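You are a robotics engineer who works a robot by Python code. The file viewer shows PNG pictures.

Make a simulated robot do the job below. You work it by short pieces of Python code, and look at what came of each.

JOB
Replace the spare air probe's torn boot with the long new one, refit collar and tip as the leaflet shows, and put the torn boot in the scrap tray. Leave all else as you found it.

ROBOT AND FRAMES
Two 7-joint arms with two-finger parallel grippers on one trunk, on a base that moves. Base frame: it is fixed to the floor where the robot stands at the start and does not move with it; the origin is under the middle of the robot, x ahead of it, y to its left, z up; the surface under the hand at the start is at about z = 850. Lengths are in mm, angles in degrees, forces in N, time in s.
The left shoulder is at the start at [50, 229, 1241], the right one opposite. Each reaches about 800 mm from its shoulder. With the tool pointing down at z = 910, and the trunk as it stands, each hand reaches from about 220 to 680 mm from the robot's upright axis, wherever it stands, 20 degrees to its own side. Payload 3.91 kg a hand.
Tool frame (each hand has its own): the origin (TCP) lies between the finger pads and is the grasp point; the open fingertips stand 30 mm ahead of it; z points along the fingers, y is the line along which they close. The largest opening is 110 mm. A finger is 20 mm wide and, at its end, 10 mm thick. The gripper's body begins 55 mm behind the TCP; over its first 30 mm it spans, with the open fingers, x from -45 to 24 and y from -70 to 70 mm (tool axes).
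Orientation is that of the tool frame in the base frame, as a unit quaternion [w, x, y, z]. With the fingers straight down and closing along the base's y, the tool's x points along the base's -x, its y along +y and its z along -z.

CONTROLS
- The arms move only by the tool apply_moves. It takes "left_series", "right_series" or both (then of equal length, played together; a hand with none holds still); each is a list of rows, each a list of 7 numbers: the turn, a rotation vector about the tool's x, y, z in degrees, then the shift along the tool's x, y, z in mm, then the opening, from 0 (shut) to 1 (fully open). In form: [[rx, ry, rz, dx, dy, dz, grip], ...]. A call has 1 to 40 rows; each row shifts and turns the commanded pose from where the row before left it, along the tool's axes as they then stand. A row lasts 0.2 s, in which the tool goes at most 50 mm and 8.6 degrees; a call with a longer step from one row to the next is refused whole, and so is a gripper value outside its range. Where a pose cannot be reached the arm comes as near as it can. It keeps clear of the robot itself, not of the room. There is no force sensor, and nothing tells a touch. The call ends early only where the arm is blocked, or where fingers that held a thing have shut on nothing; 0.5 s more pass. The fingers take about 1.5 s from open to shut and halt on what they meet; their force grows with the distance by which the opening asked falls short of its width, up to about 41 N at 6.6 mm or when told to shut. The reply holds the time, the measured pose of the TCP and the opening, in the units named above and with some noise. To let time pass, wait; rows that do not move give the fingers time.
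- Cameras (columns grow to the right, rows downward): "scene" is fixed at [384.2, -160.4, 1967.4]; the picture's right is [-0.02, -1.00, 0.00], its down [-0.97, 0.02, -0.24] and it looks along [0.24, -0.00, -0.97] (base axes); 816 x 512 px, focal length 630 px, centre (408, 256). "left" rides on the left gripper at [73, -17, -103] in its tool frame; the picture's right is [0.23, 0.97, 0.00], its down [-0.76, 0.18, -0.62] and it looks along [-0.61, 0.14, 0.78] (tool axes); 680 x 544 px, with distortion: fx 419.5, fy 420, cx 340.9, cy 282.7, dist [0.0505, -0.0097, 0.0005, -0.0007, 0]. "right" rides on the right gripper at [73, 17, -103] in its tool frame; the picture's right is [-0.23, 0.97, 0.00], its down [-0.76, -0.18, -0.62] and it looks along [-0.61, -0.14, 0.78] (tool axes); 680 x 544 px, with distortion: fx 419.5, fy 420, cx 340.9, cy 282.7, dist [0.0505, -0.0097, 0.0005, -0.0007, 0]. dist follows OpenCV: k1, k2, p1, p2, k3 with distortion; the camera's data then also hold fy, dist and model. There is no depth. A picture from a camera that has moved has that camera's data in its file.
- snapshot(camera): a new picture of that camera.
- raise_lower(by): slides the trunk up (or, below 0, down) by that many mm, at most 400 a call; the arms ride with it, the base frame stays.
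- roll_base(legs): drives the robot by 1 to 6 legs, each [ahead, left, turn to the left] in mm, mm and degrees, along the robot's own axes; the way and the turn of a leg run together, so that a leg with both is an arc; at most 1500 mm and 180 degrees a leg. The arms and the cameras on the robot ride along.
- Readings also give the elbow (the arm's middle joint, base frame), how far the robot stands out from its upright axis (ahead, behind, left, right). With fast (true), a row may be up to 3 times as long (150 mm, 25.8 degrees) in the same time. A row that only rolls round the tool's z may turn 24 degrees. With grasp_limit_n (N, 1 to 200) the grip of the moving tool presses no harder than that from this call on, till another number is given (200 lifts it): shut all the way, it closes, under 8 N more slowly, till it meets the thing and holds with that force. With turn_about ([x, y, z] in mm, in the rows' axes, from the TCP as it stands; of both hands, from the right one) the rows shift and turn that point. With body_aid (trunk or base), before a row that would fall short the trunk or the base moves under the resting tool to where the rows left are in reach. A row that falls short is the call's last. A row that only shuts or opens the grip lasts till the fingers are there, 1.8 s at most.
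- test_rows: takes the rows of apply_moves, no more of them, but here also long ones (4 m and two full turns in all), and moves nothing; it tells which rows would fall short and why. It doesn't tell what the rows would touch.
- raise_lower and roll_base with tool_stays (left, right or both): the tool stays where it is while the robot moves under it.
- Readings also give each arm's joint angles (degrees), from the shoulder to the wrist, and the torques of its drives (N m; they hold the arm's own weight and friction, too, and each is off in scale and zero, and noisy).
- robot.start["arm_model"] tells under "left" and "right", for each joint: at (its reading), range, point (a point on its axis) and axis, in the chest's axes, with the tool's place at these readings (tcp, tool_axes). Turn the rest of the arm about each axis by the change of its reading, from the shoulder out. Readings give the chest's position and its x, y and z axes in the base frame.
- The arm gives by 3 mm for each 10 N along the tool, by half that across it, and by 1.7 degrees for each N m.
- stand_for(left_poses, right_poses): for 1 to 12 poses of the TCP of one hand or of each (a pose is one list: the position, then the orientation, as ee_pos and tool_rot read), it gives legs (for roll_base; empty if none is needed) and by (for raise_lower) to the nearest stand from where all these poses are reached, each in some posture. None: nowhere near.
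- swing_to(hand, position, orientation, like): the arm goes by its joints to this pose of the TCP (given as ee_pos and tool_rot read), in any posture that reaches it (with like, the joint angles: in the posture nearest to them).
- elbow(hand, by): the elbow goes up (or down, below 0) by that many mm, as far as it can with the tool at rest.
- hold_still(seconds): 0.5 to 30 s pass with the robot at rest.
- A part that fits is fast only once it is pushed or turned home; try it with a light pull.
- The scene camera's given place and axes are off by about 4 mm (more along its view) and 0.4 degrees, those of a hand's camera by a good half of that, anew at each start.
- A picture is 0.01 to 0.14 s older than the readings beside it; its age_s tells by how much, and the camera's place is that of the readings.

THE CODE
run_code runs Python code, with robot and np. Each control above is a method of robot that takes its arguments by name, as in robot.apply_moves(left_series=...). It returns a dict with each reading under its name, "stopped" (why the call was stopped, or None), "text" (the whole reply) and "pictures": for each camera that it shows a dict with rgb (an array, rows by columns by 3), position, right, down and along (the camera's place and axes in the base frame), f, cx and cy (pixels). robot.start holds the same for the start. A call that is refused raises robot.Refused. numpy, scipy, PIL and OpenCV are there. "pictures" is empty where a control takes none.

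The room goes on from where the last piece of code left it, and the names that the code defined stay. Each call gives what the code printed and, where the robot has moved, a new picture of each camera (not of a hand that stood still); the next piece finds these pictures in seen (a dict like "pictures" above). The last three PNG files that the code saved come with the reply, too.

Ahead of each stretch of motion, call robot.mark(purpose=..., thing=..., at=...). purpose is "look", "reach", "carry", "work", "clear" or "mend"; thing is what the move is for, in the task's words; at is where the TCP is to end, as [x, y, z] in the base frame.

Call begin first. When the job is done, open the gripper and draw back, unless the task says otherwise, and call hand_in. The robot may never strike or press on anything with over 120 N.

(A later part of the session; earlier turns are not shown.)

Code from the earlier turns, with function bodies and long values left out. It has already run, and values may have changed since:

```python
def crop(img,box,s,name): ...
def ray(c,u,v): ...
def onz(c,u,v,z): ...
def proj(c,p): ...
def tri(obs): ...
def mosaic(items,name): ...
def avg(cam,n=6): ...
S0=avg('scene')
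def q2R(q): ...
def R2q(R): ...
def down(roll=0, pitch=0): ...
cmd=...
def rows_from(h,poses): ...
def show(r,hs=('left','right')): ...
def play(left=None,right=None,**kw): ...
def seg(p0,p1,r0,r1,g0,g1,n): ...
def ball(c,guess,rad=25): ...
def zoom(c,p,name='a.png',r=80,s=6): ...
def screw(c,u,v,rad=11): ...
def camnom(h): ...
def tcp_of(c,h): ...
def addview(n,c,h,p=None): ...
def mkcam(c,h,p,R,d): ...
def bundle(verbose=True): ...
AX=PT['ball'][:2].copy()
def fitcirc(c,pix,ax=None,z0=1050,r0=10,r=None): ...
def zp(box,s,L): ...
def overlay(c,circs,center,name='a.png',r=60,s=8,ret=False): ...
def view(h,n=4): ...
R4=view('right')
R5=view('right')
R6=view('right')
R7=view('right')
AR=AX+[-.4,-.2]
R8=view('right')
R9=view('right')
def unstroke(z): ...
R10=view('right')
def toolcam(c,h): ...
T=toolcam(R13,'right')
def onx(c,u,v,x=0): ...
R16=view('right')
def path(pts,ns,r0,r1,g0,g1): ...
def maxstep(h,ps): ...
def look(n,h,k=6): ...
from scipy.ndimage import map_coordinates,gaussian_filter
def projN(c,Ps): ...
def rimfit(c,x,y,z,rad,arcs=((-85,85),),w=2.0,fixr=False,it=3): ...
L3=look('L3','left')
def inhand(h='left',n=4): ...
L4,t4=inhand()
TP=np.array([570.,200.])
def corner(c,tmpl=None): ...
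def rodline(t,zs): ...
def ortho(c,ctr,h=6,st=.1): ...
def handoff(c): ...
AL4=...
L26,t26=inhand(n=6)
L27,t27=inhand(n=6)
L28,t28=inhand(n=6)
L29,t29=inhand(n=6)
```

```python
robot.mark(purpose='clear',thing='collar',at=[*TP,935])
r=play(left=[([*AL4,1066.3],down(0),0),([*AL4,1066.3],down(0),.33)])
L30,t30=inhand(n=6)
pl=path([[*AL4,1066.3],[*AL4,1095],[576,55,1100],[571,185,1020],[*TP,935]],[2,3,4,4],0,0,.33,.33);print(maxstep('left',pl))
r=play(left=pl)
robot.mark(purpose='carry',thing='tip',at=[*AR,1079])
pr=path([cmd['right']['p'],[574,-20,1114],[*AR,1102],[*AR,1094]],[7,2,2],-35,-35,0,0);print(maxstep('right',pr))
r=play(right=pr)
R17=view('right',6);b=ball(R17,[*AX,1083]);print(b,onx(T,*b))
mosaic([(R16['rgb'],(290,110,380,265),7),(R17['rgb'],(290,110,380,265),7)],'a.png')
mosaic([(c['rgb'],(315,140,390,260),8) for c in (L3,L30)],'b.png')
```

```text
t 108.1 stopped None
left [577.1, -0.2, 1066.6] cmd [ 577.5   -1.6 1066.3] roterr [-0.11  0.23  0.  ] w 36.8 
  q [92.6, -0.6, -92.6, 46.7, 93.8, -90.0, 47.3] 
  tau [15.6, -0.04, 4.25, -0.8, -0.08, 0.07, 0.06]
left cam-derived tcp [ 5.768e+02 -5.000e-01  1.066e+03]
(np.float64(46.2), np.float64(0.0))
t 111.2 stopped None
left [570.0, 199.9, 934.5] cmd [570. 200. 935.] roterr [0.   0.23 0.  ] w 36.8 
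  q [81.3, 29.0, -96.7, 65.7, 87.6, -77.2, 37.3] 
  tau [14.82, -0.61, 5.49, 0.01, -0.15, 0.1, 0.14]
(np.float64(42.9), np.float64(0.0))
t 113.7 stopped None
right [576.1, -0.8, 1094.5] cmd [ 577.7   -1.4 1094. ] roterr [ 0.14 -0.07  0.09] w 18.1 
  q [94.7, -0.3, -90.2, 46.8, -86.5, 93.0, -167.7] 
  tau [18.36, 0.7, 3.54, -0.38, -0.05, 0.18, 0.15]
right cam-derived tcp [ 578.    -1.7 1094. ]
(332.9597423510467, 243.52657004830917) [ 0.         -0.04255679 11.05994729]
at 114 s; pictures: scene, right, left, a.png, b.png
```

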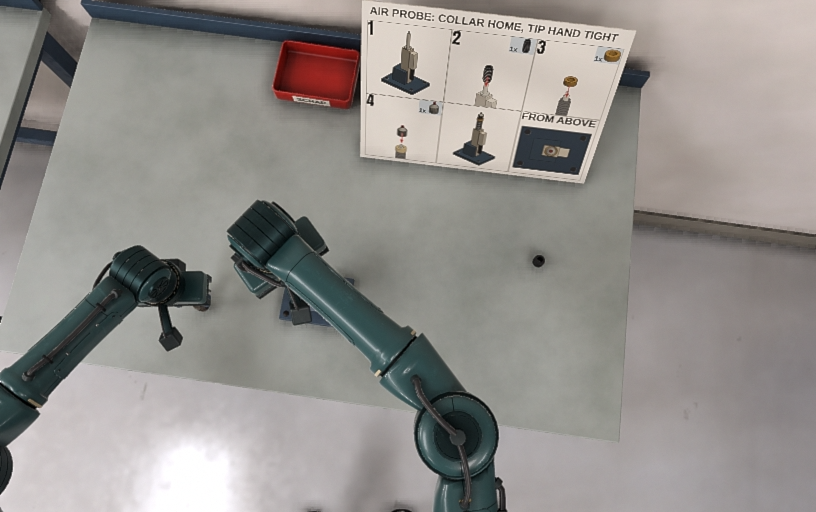

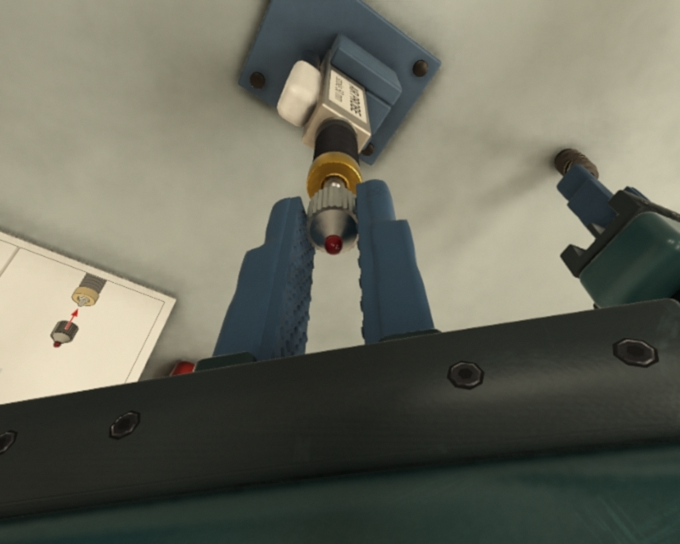

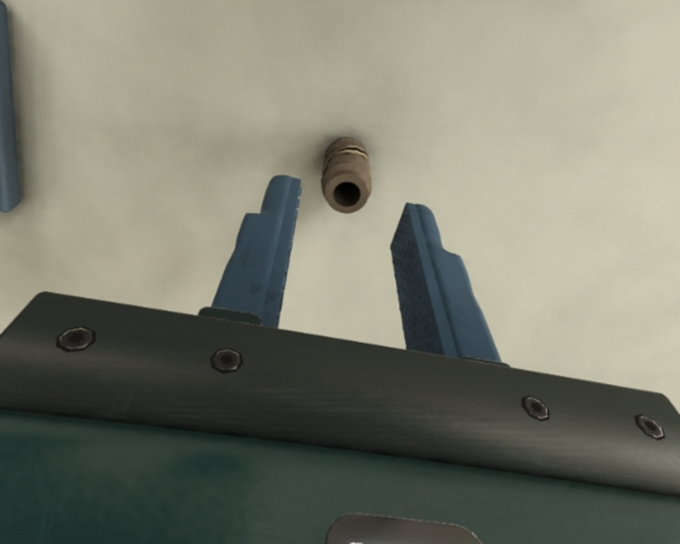

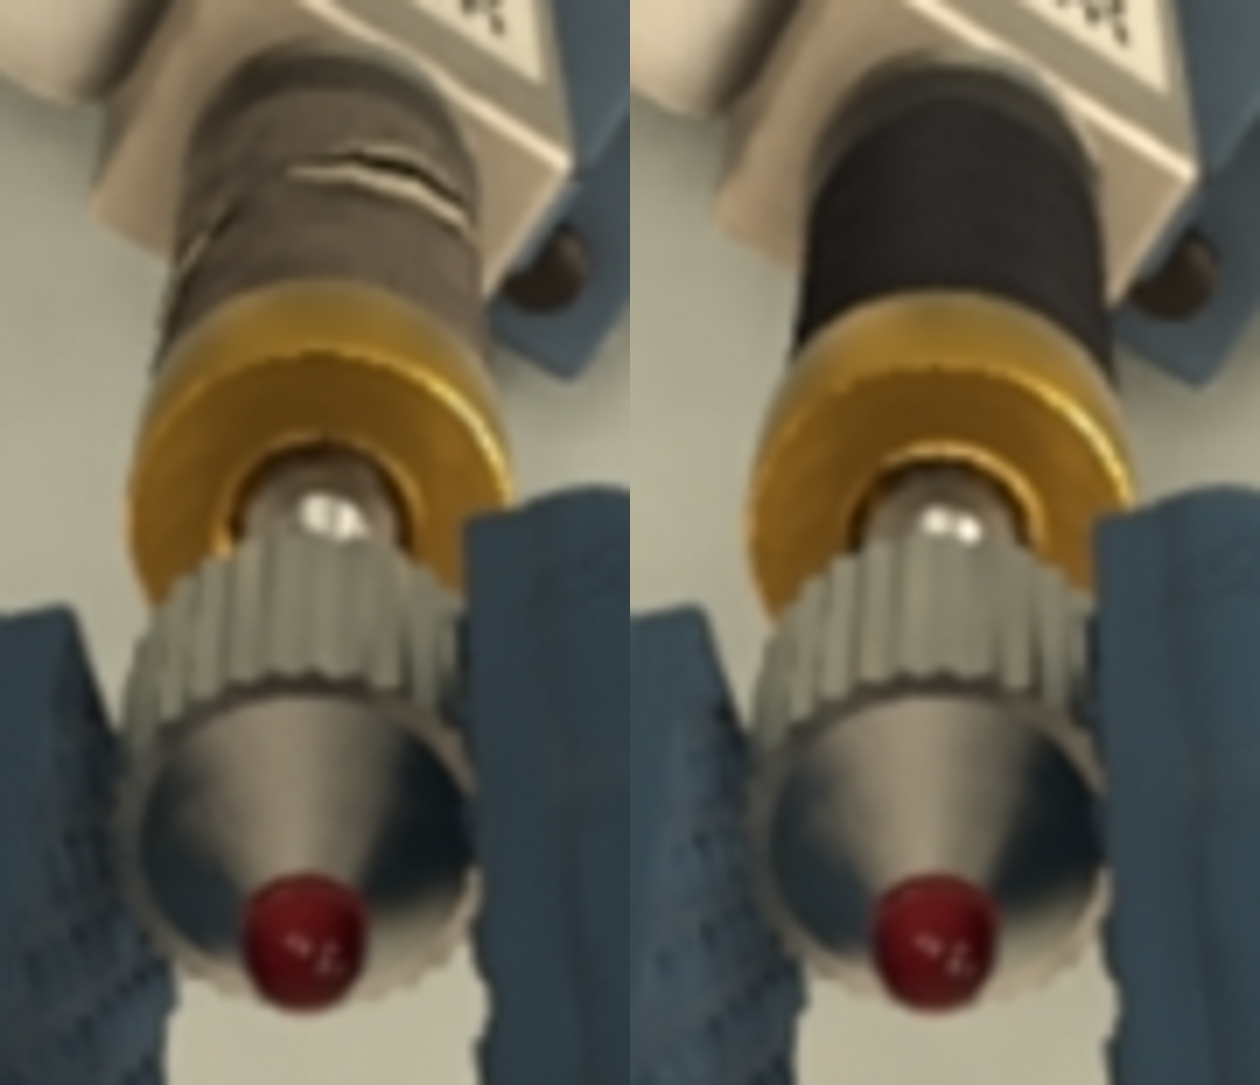

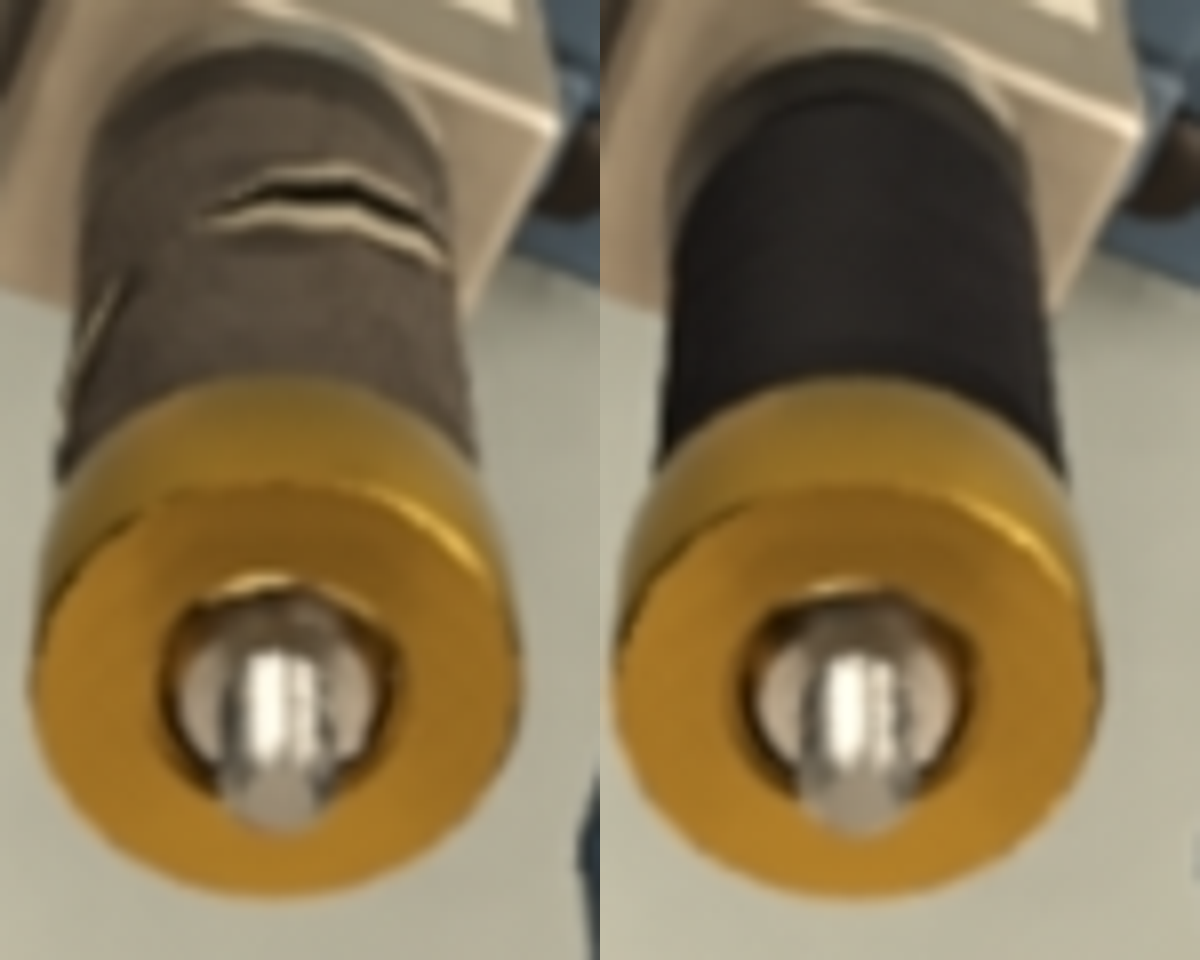

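```python
AR2=AR+[.3,0]
robot.mark(purpose='work',thing='tip',at=[*AR2,1075.5])
r=play(right=[([*AR2,1091],down(-35),0)]+seg([*AR2,1091],[*AR2,1076.5],-35,-35,0,0,8))
R18=view('right',6);b=ball(R18,[*AX,1068]);print(b,onx(T,*b))
mosaic([(R10['rgb'],(295,150,375,265),8),(R18['rgb'],(295,150,375,265),8)],'a.png')
```

```text
t 115.7 stopped None
right [578.2, -0.9, 1081.1] cmd [ 578.    -1.4 1076.5] roterr [ 0.14 -0.07  0.09] w 18.1 
  q [93.4, -0.2, -90.8, 47.1, -87.1, 91.6, -167.7] 
  tau [15.37, -0.03, 2.6, -0.85, 0.06, 0.17, 0.05]
right cam-derived tcp [ 578.5   -2.2 1080.6]
(332.9653270291568, 243.31914893617022) [ 0.         -0.04278068 11.17995744]
at 116 s; pictures: scene, right, a.png
```

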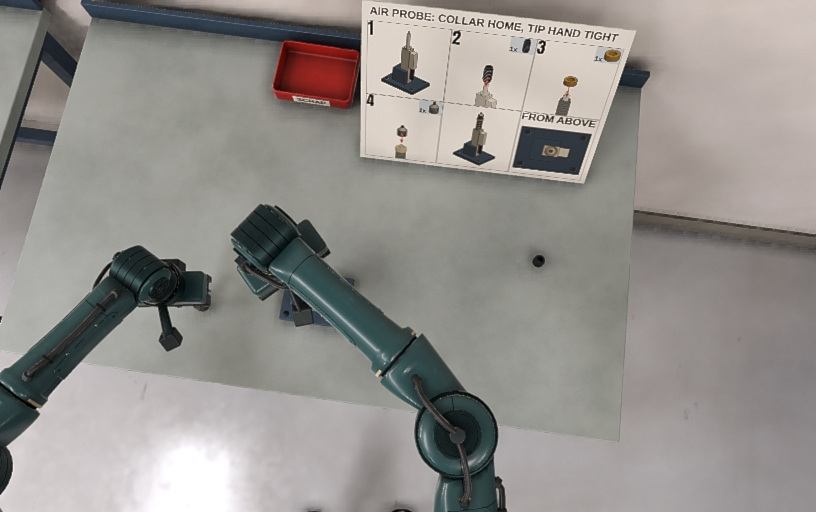

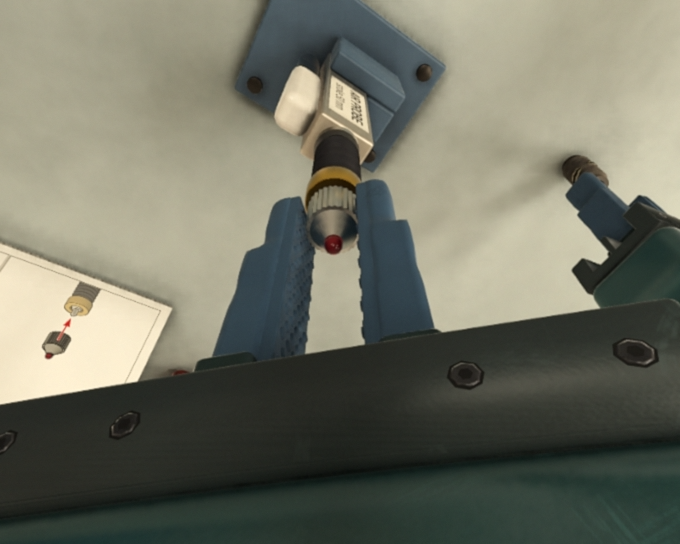

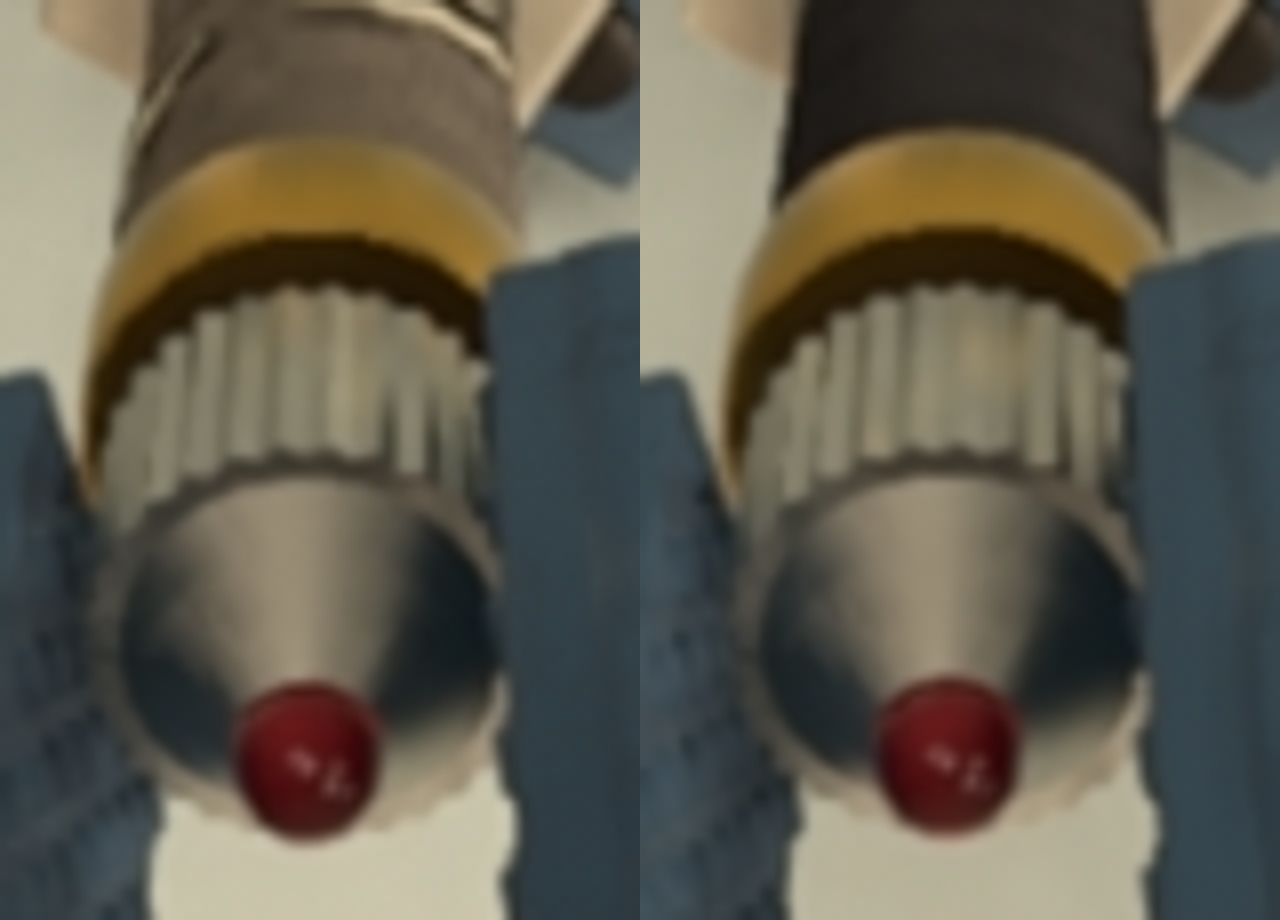

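```python
r=play(right=seg([*AR2,1076.5],[*AR,1076.8],-35,296,0,0,14))
def gap(c):
    im=c['rgb'].astype(float);b=ball(c,[*AX,cmd['right']['p'][2]-10])
    v=np.arange(158,176,.05);pr=np.mean([map_coordinates(im[...,0]-im[...,2],[v,0*v+u],order=3) for u in(333,334,335,336)],0)
    e=v[np.gradient(gaussian_filter(pr,10)).argmax()];return round(b[1],2),round(e,2),round(b[1]-e,2)
R19=view('right',6)
for n,c in dict(R4=R4,R5=R5,R6=R6,R7=R7,R8=R8,R9=R9,R10=R10,R18=R18,R19=R19).items():print(n,gap(c))
mosaic([(R4['rgb'],(295,150,375,265),8),(R19['rgb'],(295,150,375,265),8)],'a.png')
```

```text
t 119.1 stopped None
right [577.2, -1.0, 1079.1] cmd [ 577.7   -1.4 1076.8] roterr [ 0.06 -0.1   0.15] w 18.1 
  q [95.2, -0.2, -95.1, 47.2, -82.7, 89.7, 163.3] 
  tau [17.35, 0.86, 2.83, -0.57, -0.03, 0.19, 0.16]
right cam-derived tcp [ 578.1   -3.5 1078. ]
R4 (241.78, np.float64(168.2), np.float64(73.58))
R5 (242.0, np.float64(168.05), np.float64(73.95))
R6 (241.72, np.float64(167.35), np.float64(74.37))
R7 (243.26, np.float64(168.15), np.float64(75.11))
R8 (244.84, np.float64(169.4), np.float64(75.44))
R9 (245.95, np.float64(168.7), np.float64(77.25))
R10 (244.13, np.float64(167.1), np.float64(77.03))
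R18 (243.32, np.float64(165.9), np.float64(77.42))
R19 (243.18, np.float64(166.65), np.float64(76.53))
at 119 s; pictures: scene, right, a.png
```

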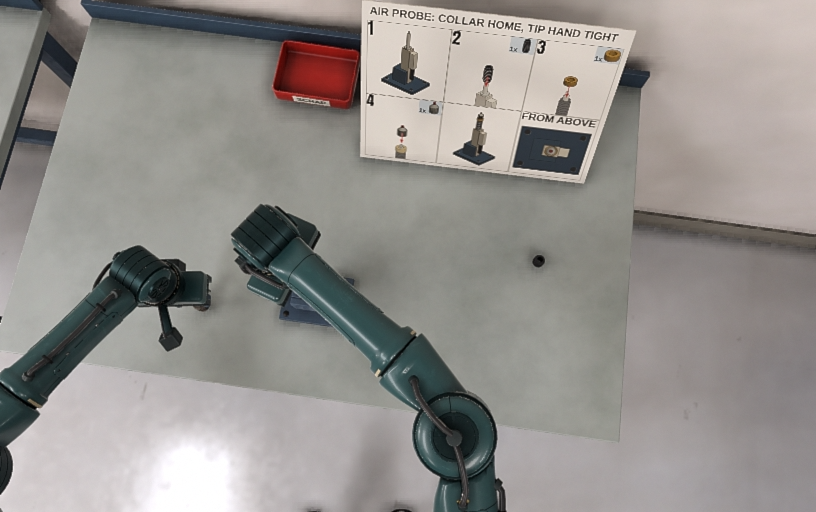

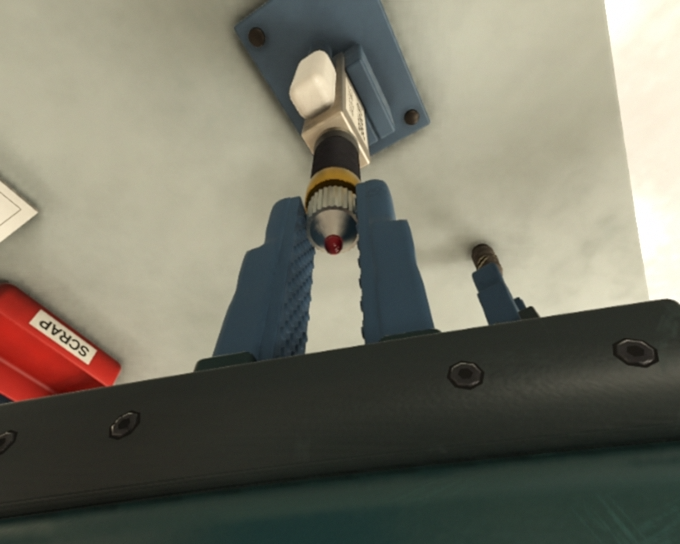

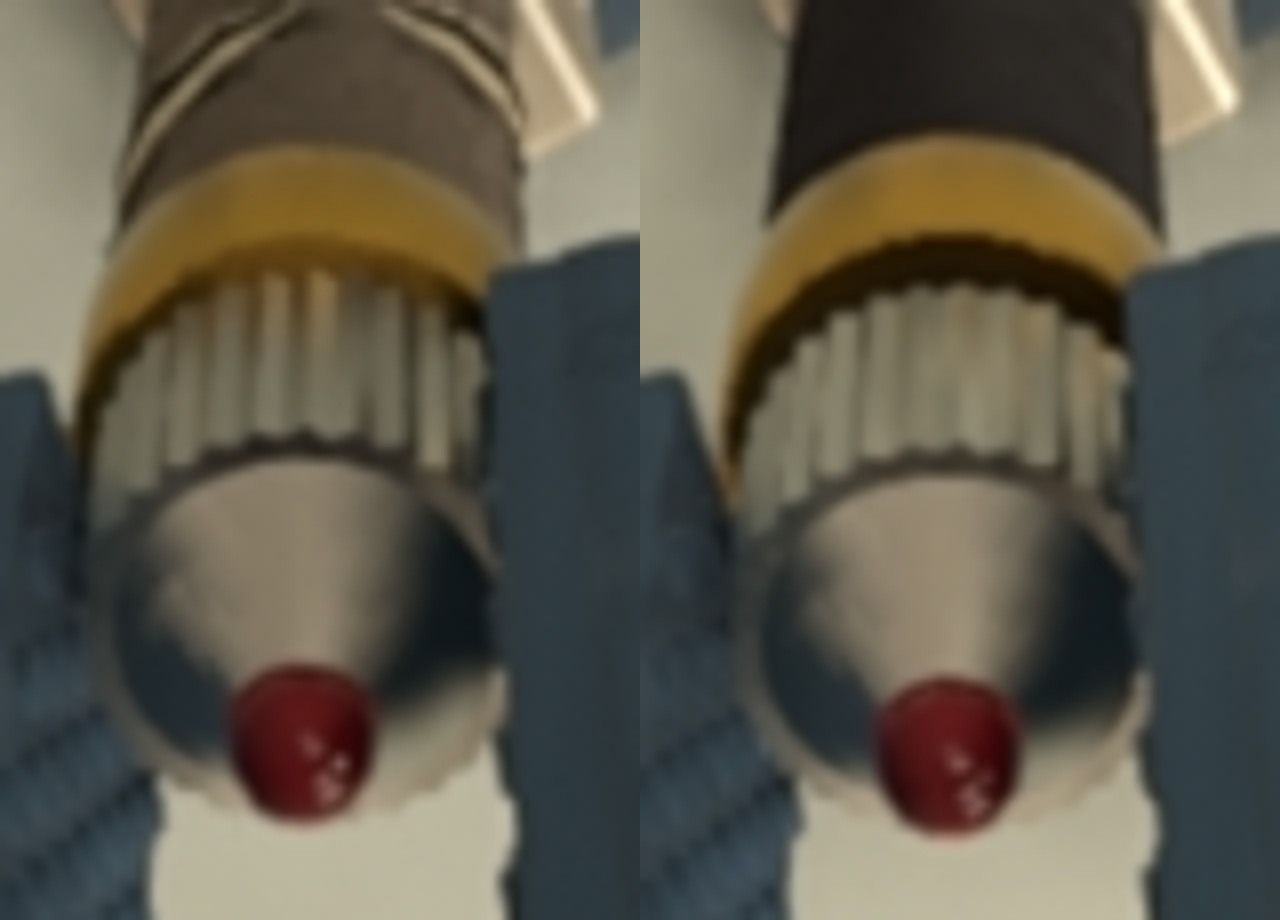

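```python
def stroke(z,end=296):
    p=[*AR,z];n=int(np.ceil((end+35)/23.8))
    ps=[(p,down(296),0),(p,down(296),.27)]+seg(p,p,296,-35,.27,.27,14)+[(p,down(-35),0)]+seg(p,[*AR,z-1.0*(end+35)/331],-35,end,0,0,n)
    return play(right=ps)
r=stroke(1077.6);R20=view('right',6);g=gap(R20);print(g)
if abs(r['right_joint torques'][6])<.3 and g[2]<76.4:
    r=stroke(1077.0);R21=view('right',6);print(gap(R21))
    mosaic([(R20['rgb'],(295,150,375,265),8),(R21['rgb'],(295,150,375,265),8)],'a.png')
```

```text
t 126.4 stopped None
right [577.8, -1.9, 1078.3] cmd [ 577.7   -1.4 1076.6] roterr [-0.22  0.13 -0.01] w 18.1 
  q [95.0, -0.4, -95.1, 46.8, -82.7, 89.8, 163.0] 
  tau [18.7, 0.96, 3.35, -1.0, -0.05, 0.11, 0.11]
right cam-derived tcp [ 579.    -1.5 1076.1]
(245.91, np.float64(169.5), np.float64(76.41))
at 126 s; pictures: scene
```

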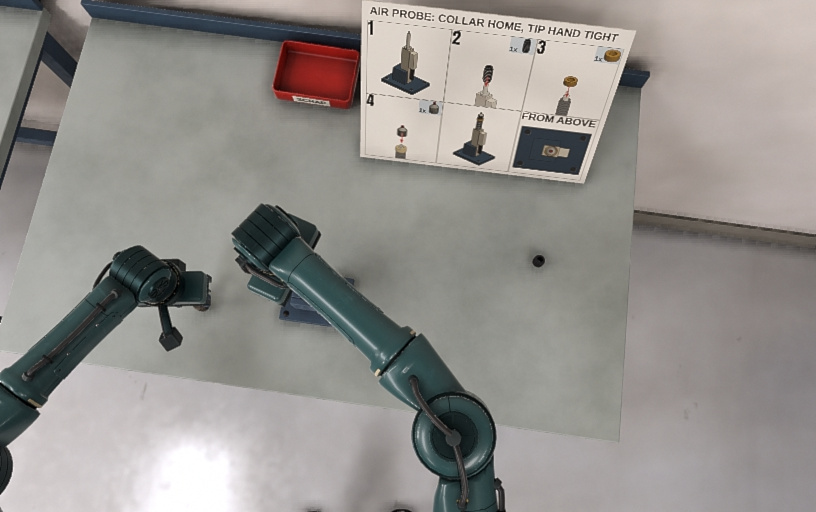

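```python
r=stroke(1077.2);R21=view('right',6);print(gap(R21))
if abs(r['right_joint torques'][6])<.3:
    r=stroke(1076.7);R22=view('right',6);print(gap(R22))
    mosaic([(c['rgb'],(297,150,372,265),8) for c in(R20,R21,R22)],'a.png')
```

```text
t 133.8 stopped None
right [577.7, -1.9, 1077.8] cmd [ 577.7   -1.4 1076.2] roterr [-0.02  0.26  0.09] w 18.2 
  q [95.3, -0.5, -96.0, 46.7, -82.1, 89.5, 162.9] 
  tau [17.31, -0.88, 3.47, -0.71, 0.32, -0.08, 0.15]
right cam-derived tcp [ 578.3   -3.4 1077.4]
(245.95, np.float64(170.45), np.float64(75.5))
t 141.3 stopped None
right [578.4, -1.1, 1075.9] cmd [ 577.7   -1.4 1075.7] roterr [ 0.06 -0.1   0.09] w 17.6 
  q [95.3, -0.2, -96.3, 47.2, -81.8, 88.9, 163.2] 
  tau [18.12, 0.69, 3.59, -1.46, 0.0, 0.22, 0.12]
right cam-derived tcp [ 5.7960e+02 -7.0000e-01  1.0764e+03]
(245.26, np.float64(170.3), np.float64(74.96))
at 141 s; pictures: scene, a.png
```

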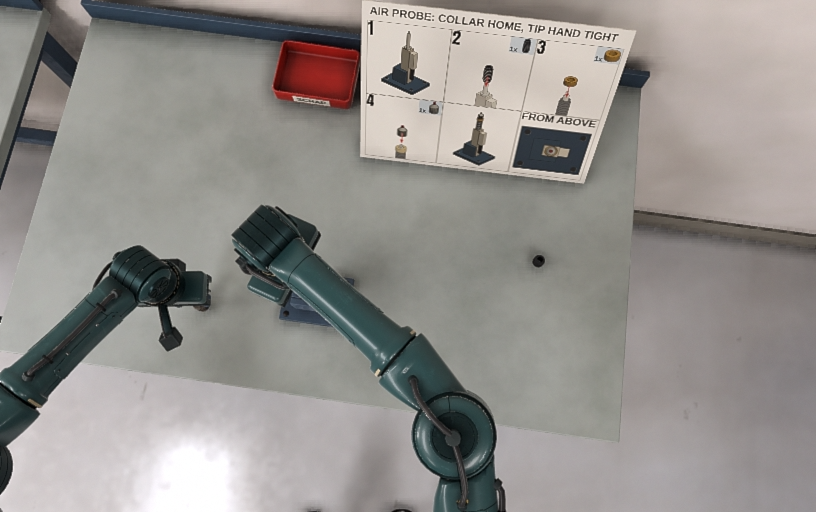

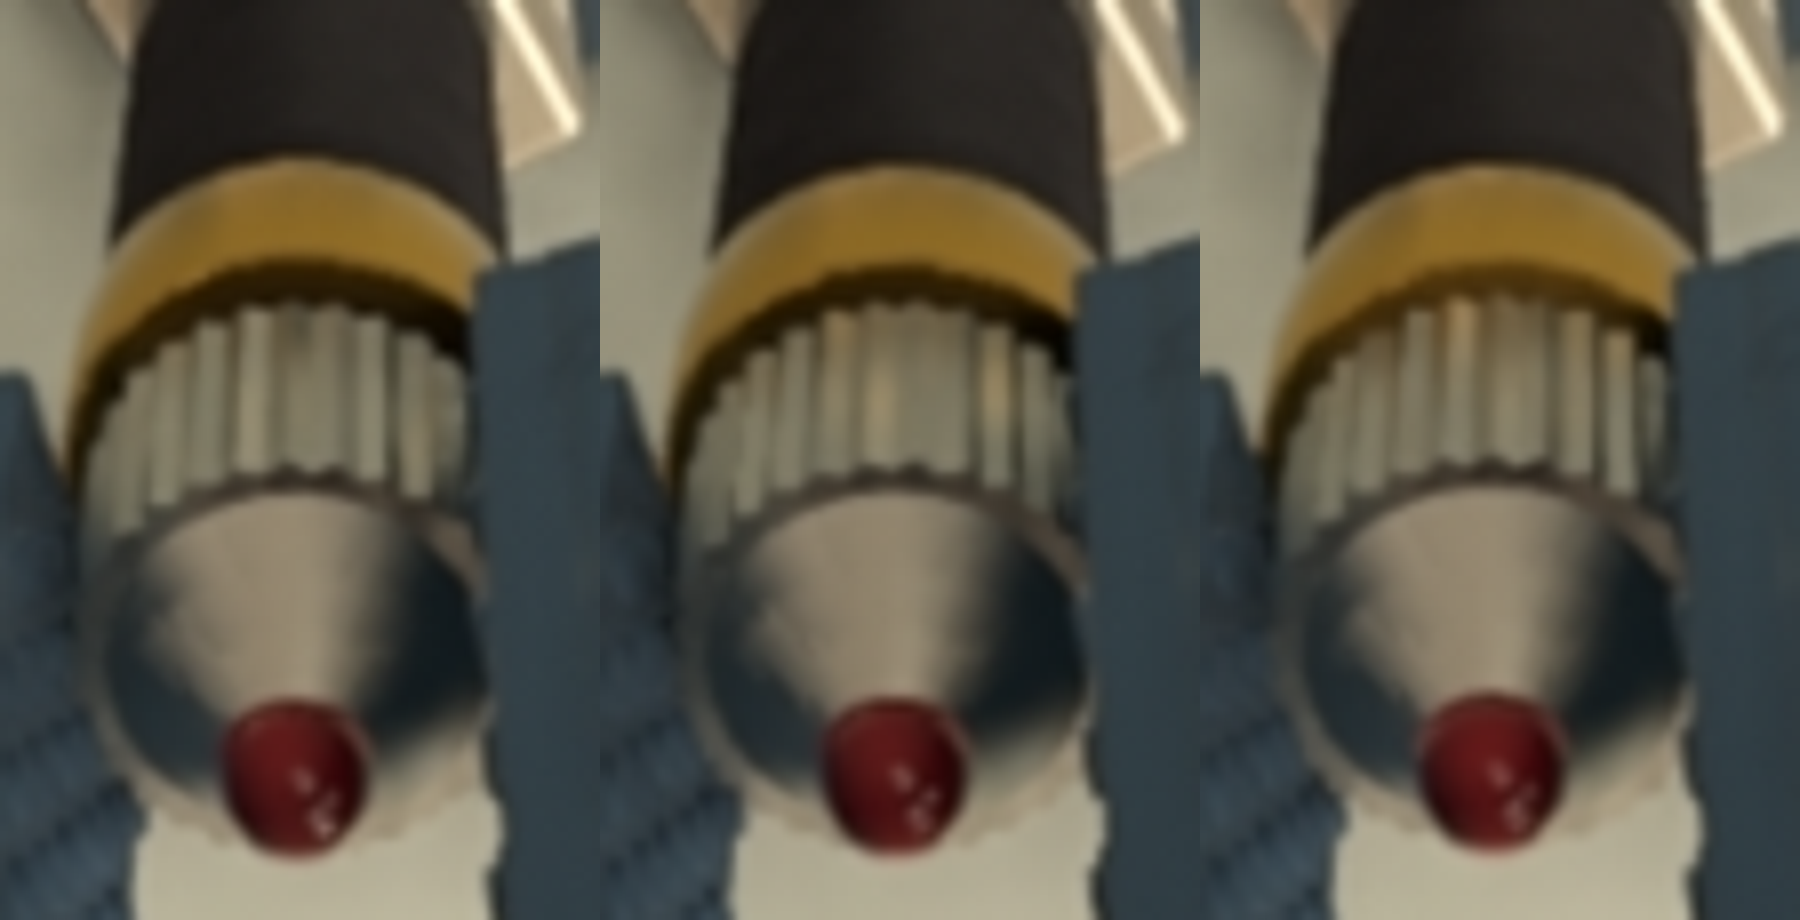

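```python
r=stroke(1076.4,60);ro=60
seq=[view('right',3)];print(ro,gap(seq[-1]))
while abs(r['right_joint torques'][6]-.1)<.15 and ro<270 and not r['stopped']:
    z=cmd['right']['p'][2]
    r=play(right=seg([*AR,z],[*AR,z-.1],ro,ro+36,0,0,3));ro+=36
    seq.append(view('right',3));print(ro,gap(seq[-1]))
mosaic([(c['rgb'],(297,150,372,265),8) for c in seq[-3:]],'a.png')
```

```text
t 146.6 stopped None
right [578.2, -1.2, 1075.8] cmd [ 577.7   -1.4 1076.1] roterr [-0.06 -0.1   0.1 ] w 17.7 
  q [93.1, -0.1, -91.2, 47.3, -87.0, 91.2, -72.6] 
  tau [18.56, 0.56, 3.52, -0.65, -0.03, 0.22, 0.14]
right cam-derived tcp [ 577.2   -2.8 1075.5]
60 (246.29, np.float64(171.2), np.float64(75.09))
t 147.6 stopped None
right [578.3, -1.2, 1075.8] cmd [ 577.7   -1.4 1076. ] roterr [-0.09 -0.08 -0.25] w 17.7 
  q [93.2, -0.2, -91.5, 47.1, -86.7, 91.2, -36.9] 
  tau [18.8, 0.28, 3.41, -1.04, 0.0, 0.19, 0.33]
right cam-derived tcp [ 578.6   -1.7 1074.9]
96 (245.99, np.float64(171.3), np.float64(74.69))
at 148 s; pictures: scene, right, a.png
```

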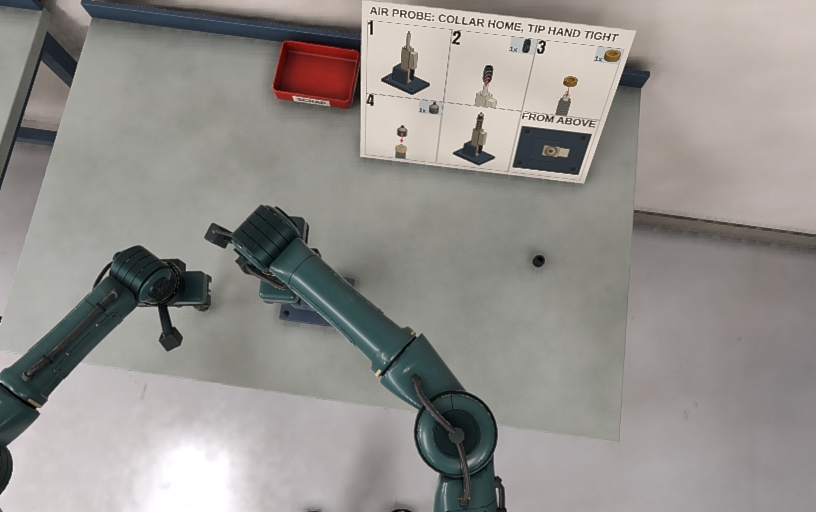

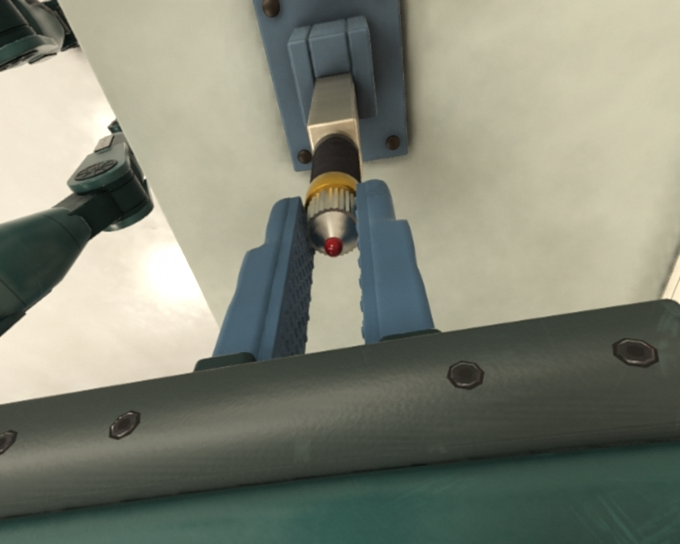

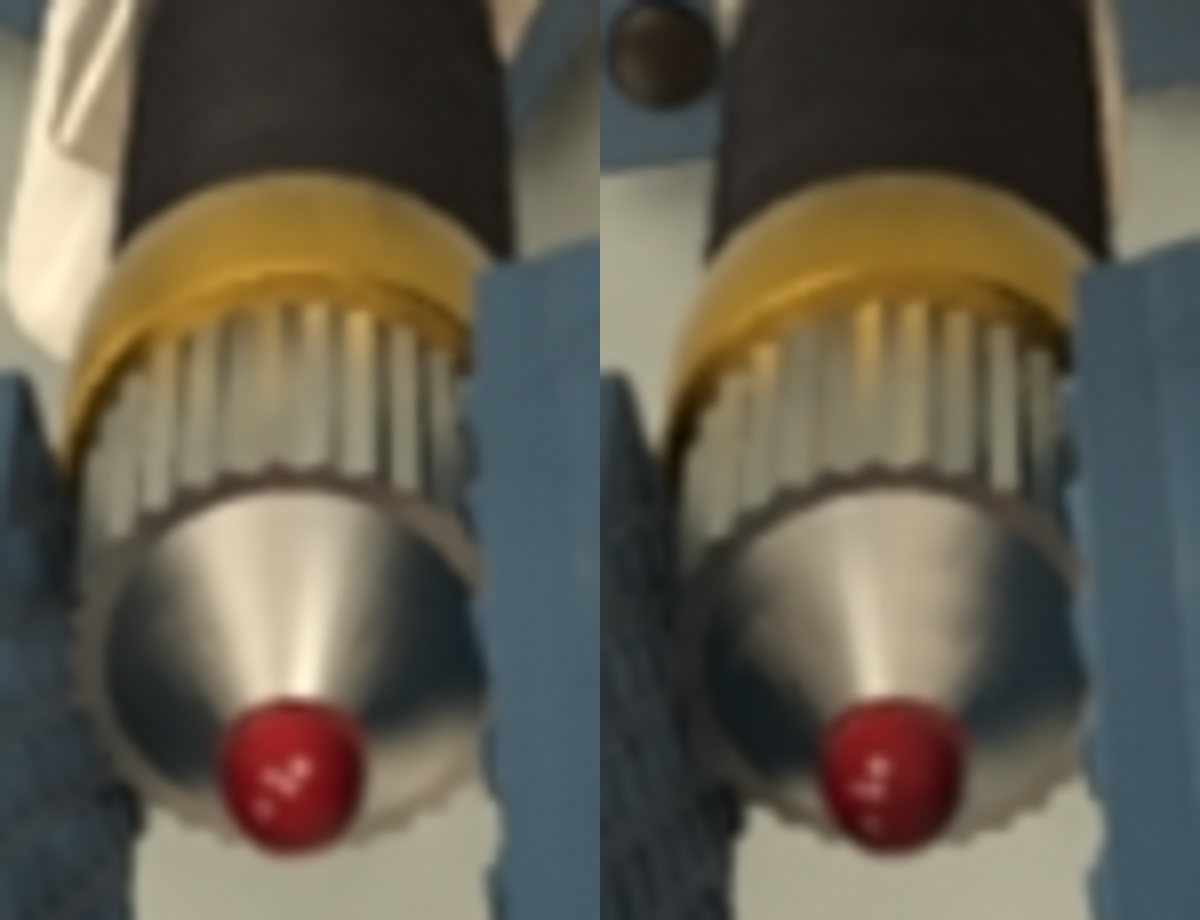

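```python
z=cmd['right']['p'][2]
r=play(right=seg([*AR,z],[*AR,z],ro,ro+8,0,0,2));ro+=8
seq.append(view('right',4));print(ro,gap(seq[-1]))
mosaic([(c['rgb'],(297,150,372,265),8) for c in seq[-3:]],'a.png')
```

```text
t 148.3 stopped None
right [578.3, -1.2, 1075.8] cmd [ 577.7   -1.4 1076. ] roterr [ 0.07 -0.09 -0.35] w 17.7 
  q [93.3, -0.2, -91.6, 47.0, -86.6, 91.1, -29.0] 
  tau [18.61, 0.41, 3.46, -1.13, 0.01, 0.21, 0.39]
right cam-derived tcp [ 578.2   -3.1 1076.6]
104 (245.62, np.float64(171.35), np.float64(74.27))
at 148 s; pictures: scene, right, a.png
```

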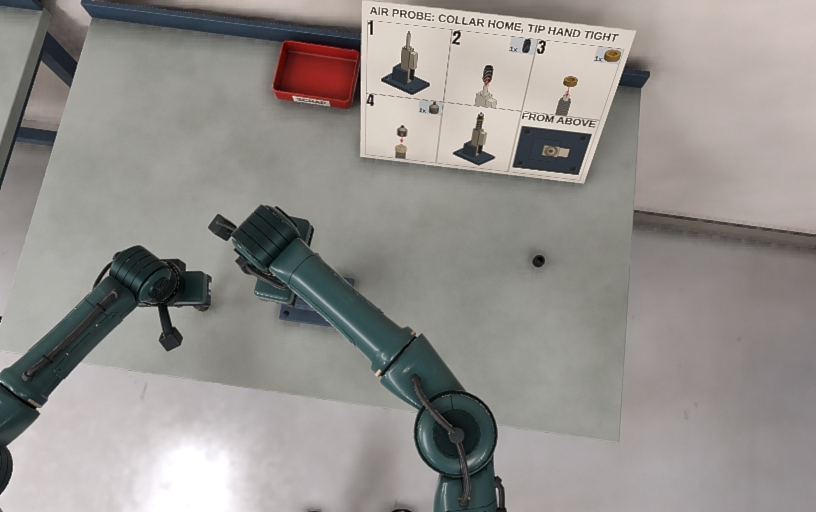

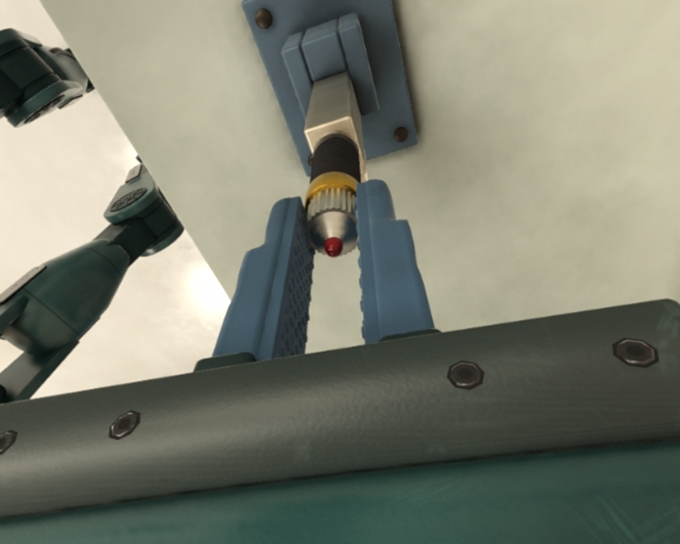

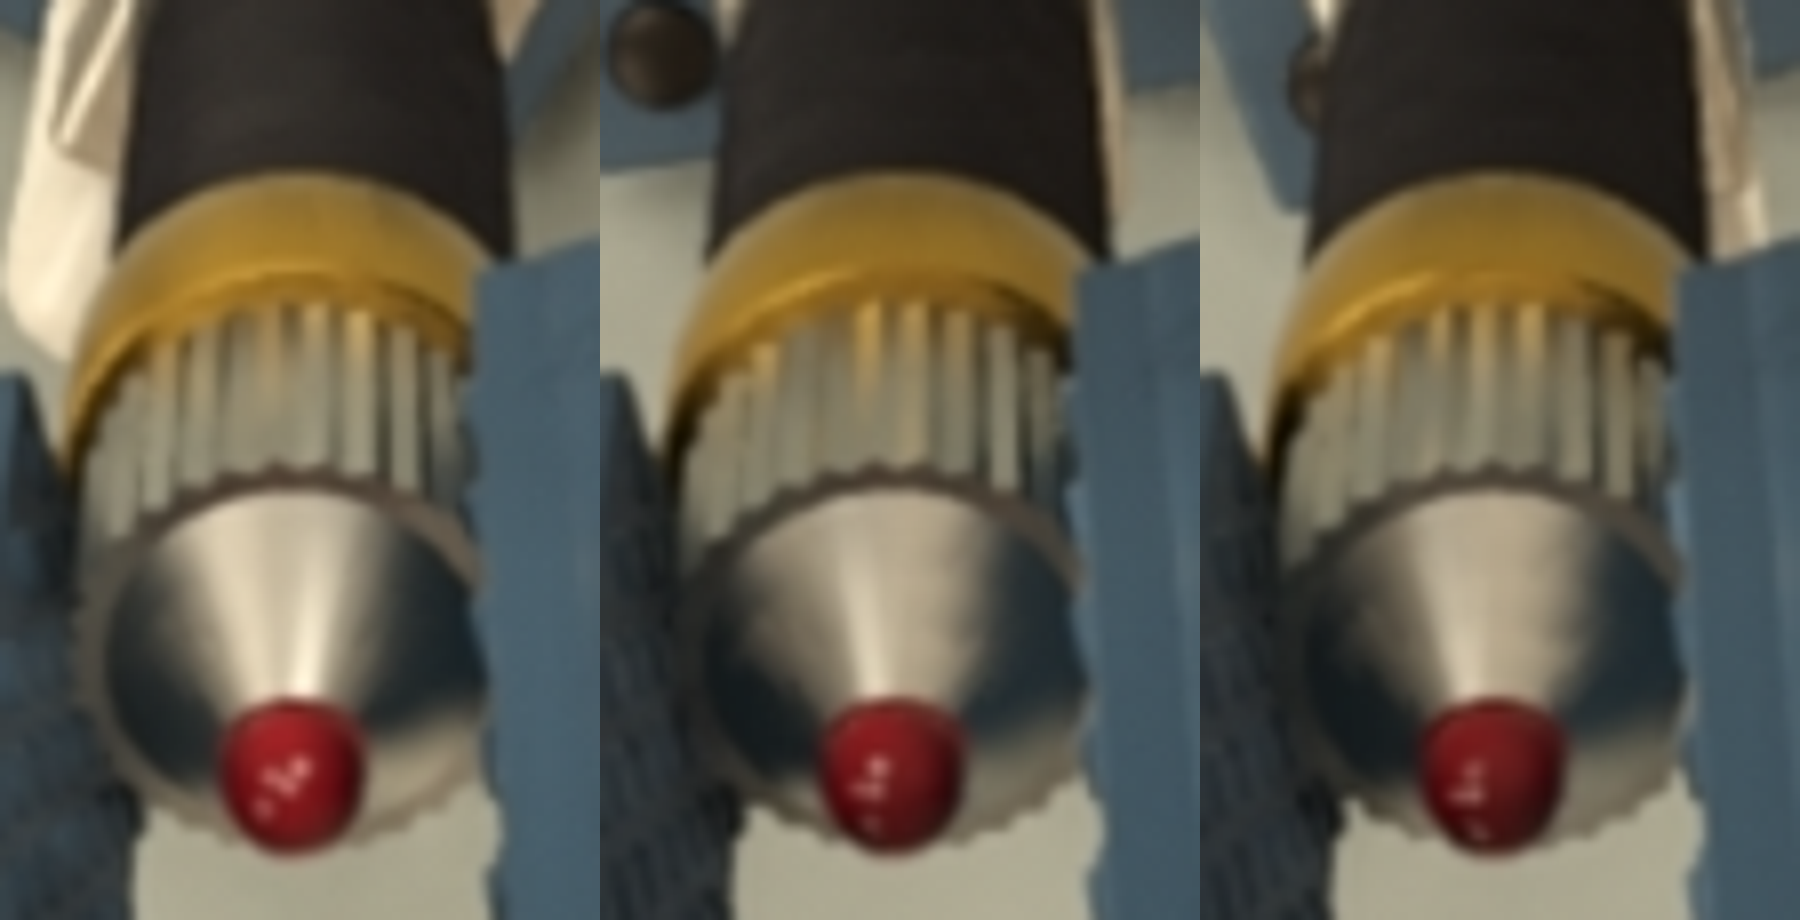

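```python
r=play(right=seg([*AR,z],[*AR,z+2.2],ro,ro,0,0,2))
c=view('right',4);g=gap(c);print(g)
if g[2]<75.1:
    robot.mark(purpose='clear',thing='tip',at=[470,-230,1130])
    r=play(right=[([*AR,z],down(ro),0),([*AR,z],down(ro),.33)]+path([[*AR,z],[*AR,1112]],[2],ro,ro,.33,.4))
    R23=view('right',6)
    pr=path([[*AR,1112],[565,-35,1124],[470,-230,1130]],[2,6],ro,ro,.4,.6);print(maxstep('right',pr))
    r=play(right=pr)
    overlay(R23,[(*AX,1057.7,9.3),(*AX,1043.7,11),(*AX,1034.3,11)],[*AX,1035])
    S1=avg('scene');mosaic([(S0['rgb'],(270,255,360,335),9),(S1['rgb'],(270,255,360,335),9)],'b.png')
    L31=view('left');print(rimfit(L31,*TP,889.5,8.4,((-60,60),)))
```

```text
t 148.8 stopped None
right [578.3, -1.2, 1075.8] cmd [ 577.7   -1.4 1078.2] roterr [ 0.07 -0.09 -0.28] w 17.7 
  q [93.3, -0.2, -91.6, 47.1, -86.6, 91.2, -28.9] 
  tau [21.18, 0.68, 4.53, -1.27, 0.0, 0.3, 0.29]
right cam-derived tcp [ 578.2   -3.1 1076.6]
(245.39, np.float64(171.35), np.float64(74.04))
t 150.6 stopped None
right [577.3, -0.7, 1112.3] cmd [ 577.7   -1.4 1112. ] roterr [-0.02 -0.16  0.22] w 44.0 
  q [96.5, -0.9, -90.2, 45.5, -85.2, 94.4, -29.2] 
  tau [18.76, 0.29, 3.28, -0.99, -0.02, 0.26, 0.07]
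right cam-derived tcp [ 578.2   -2.2 1110.4]
(np.float64(49.1), np.float64(0.0))
t 152.5 stopped None
right [469.2, -229.9, 1128.3] cmd [ 470. -230. 1130.] roterr [-0.23  0.11  0.13] w 65.9 
  q [99.5, 48.8, -88.7, 99.2, -82.5, 97.1, -24.9] 
  tau [14.59, -1.23, 5.2, -1.41, 0.05, 0.28, 0.07]
box 276 99 8
left cam-derived tcp [570.5 199.9 934.2]
(array([569.84, 199.5 ,   8.41]), 0.034)
at 153 s; pictures: scene, right, a.png, b.png
```

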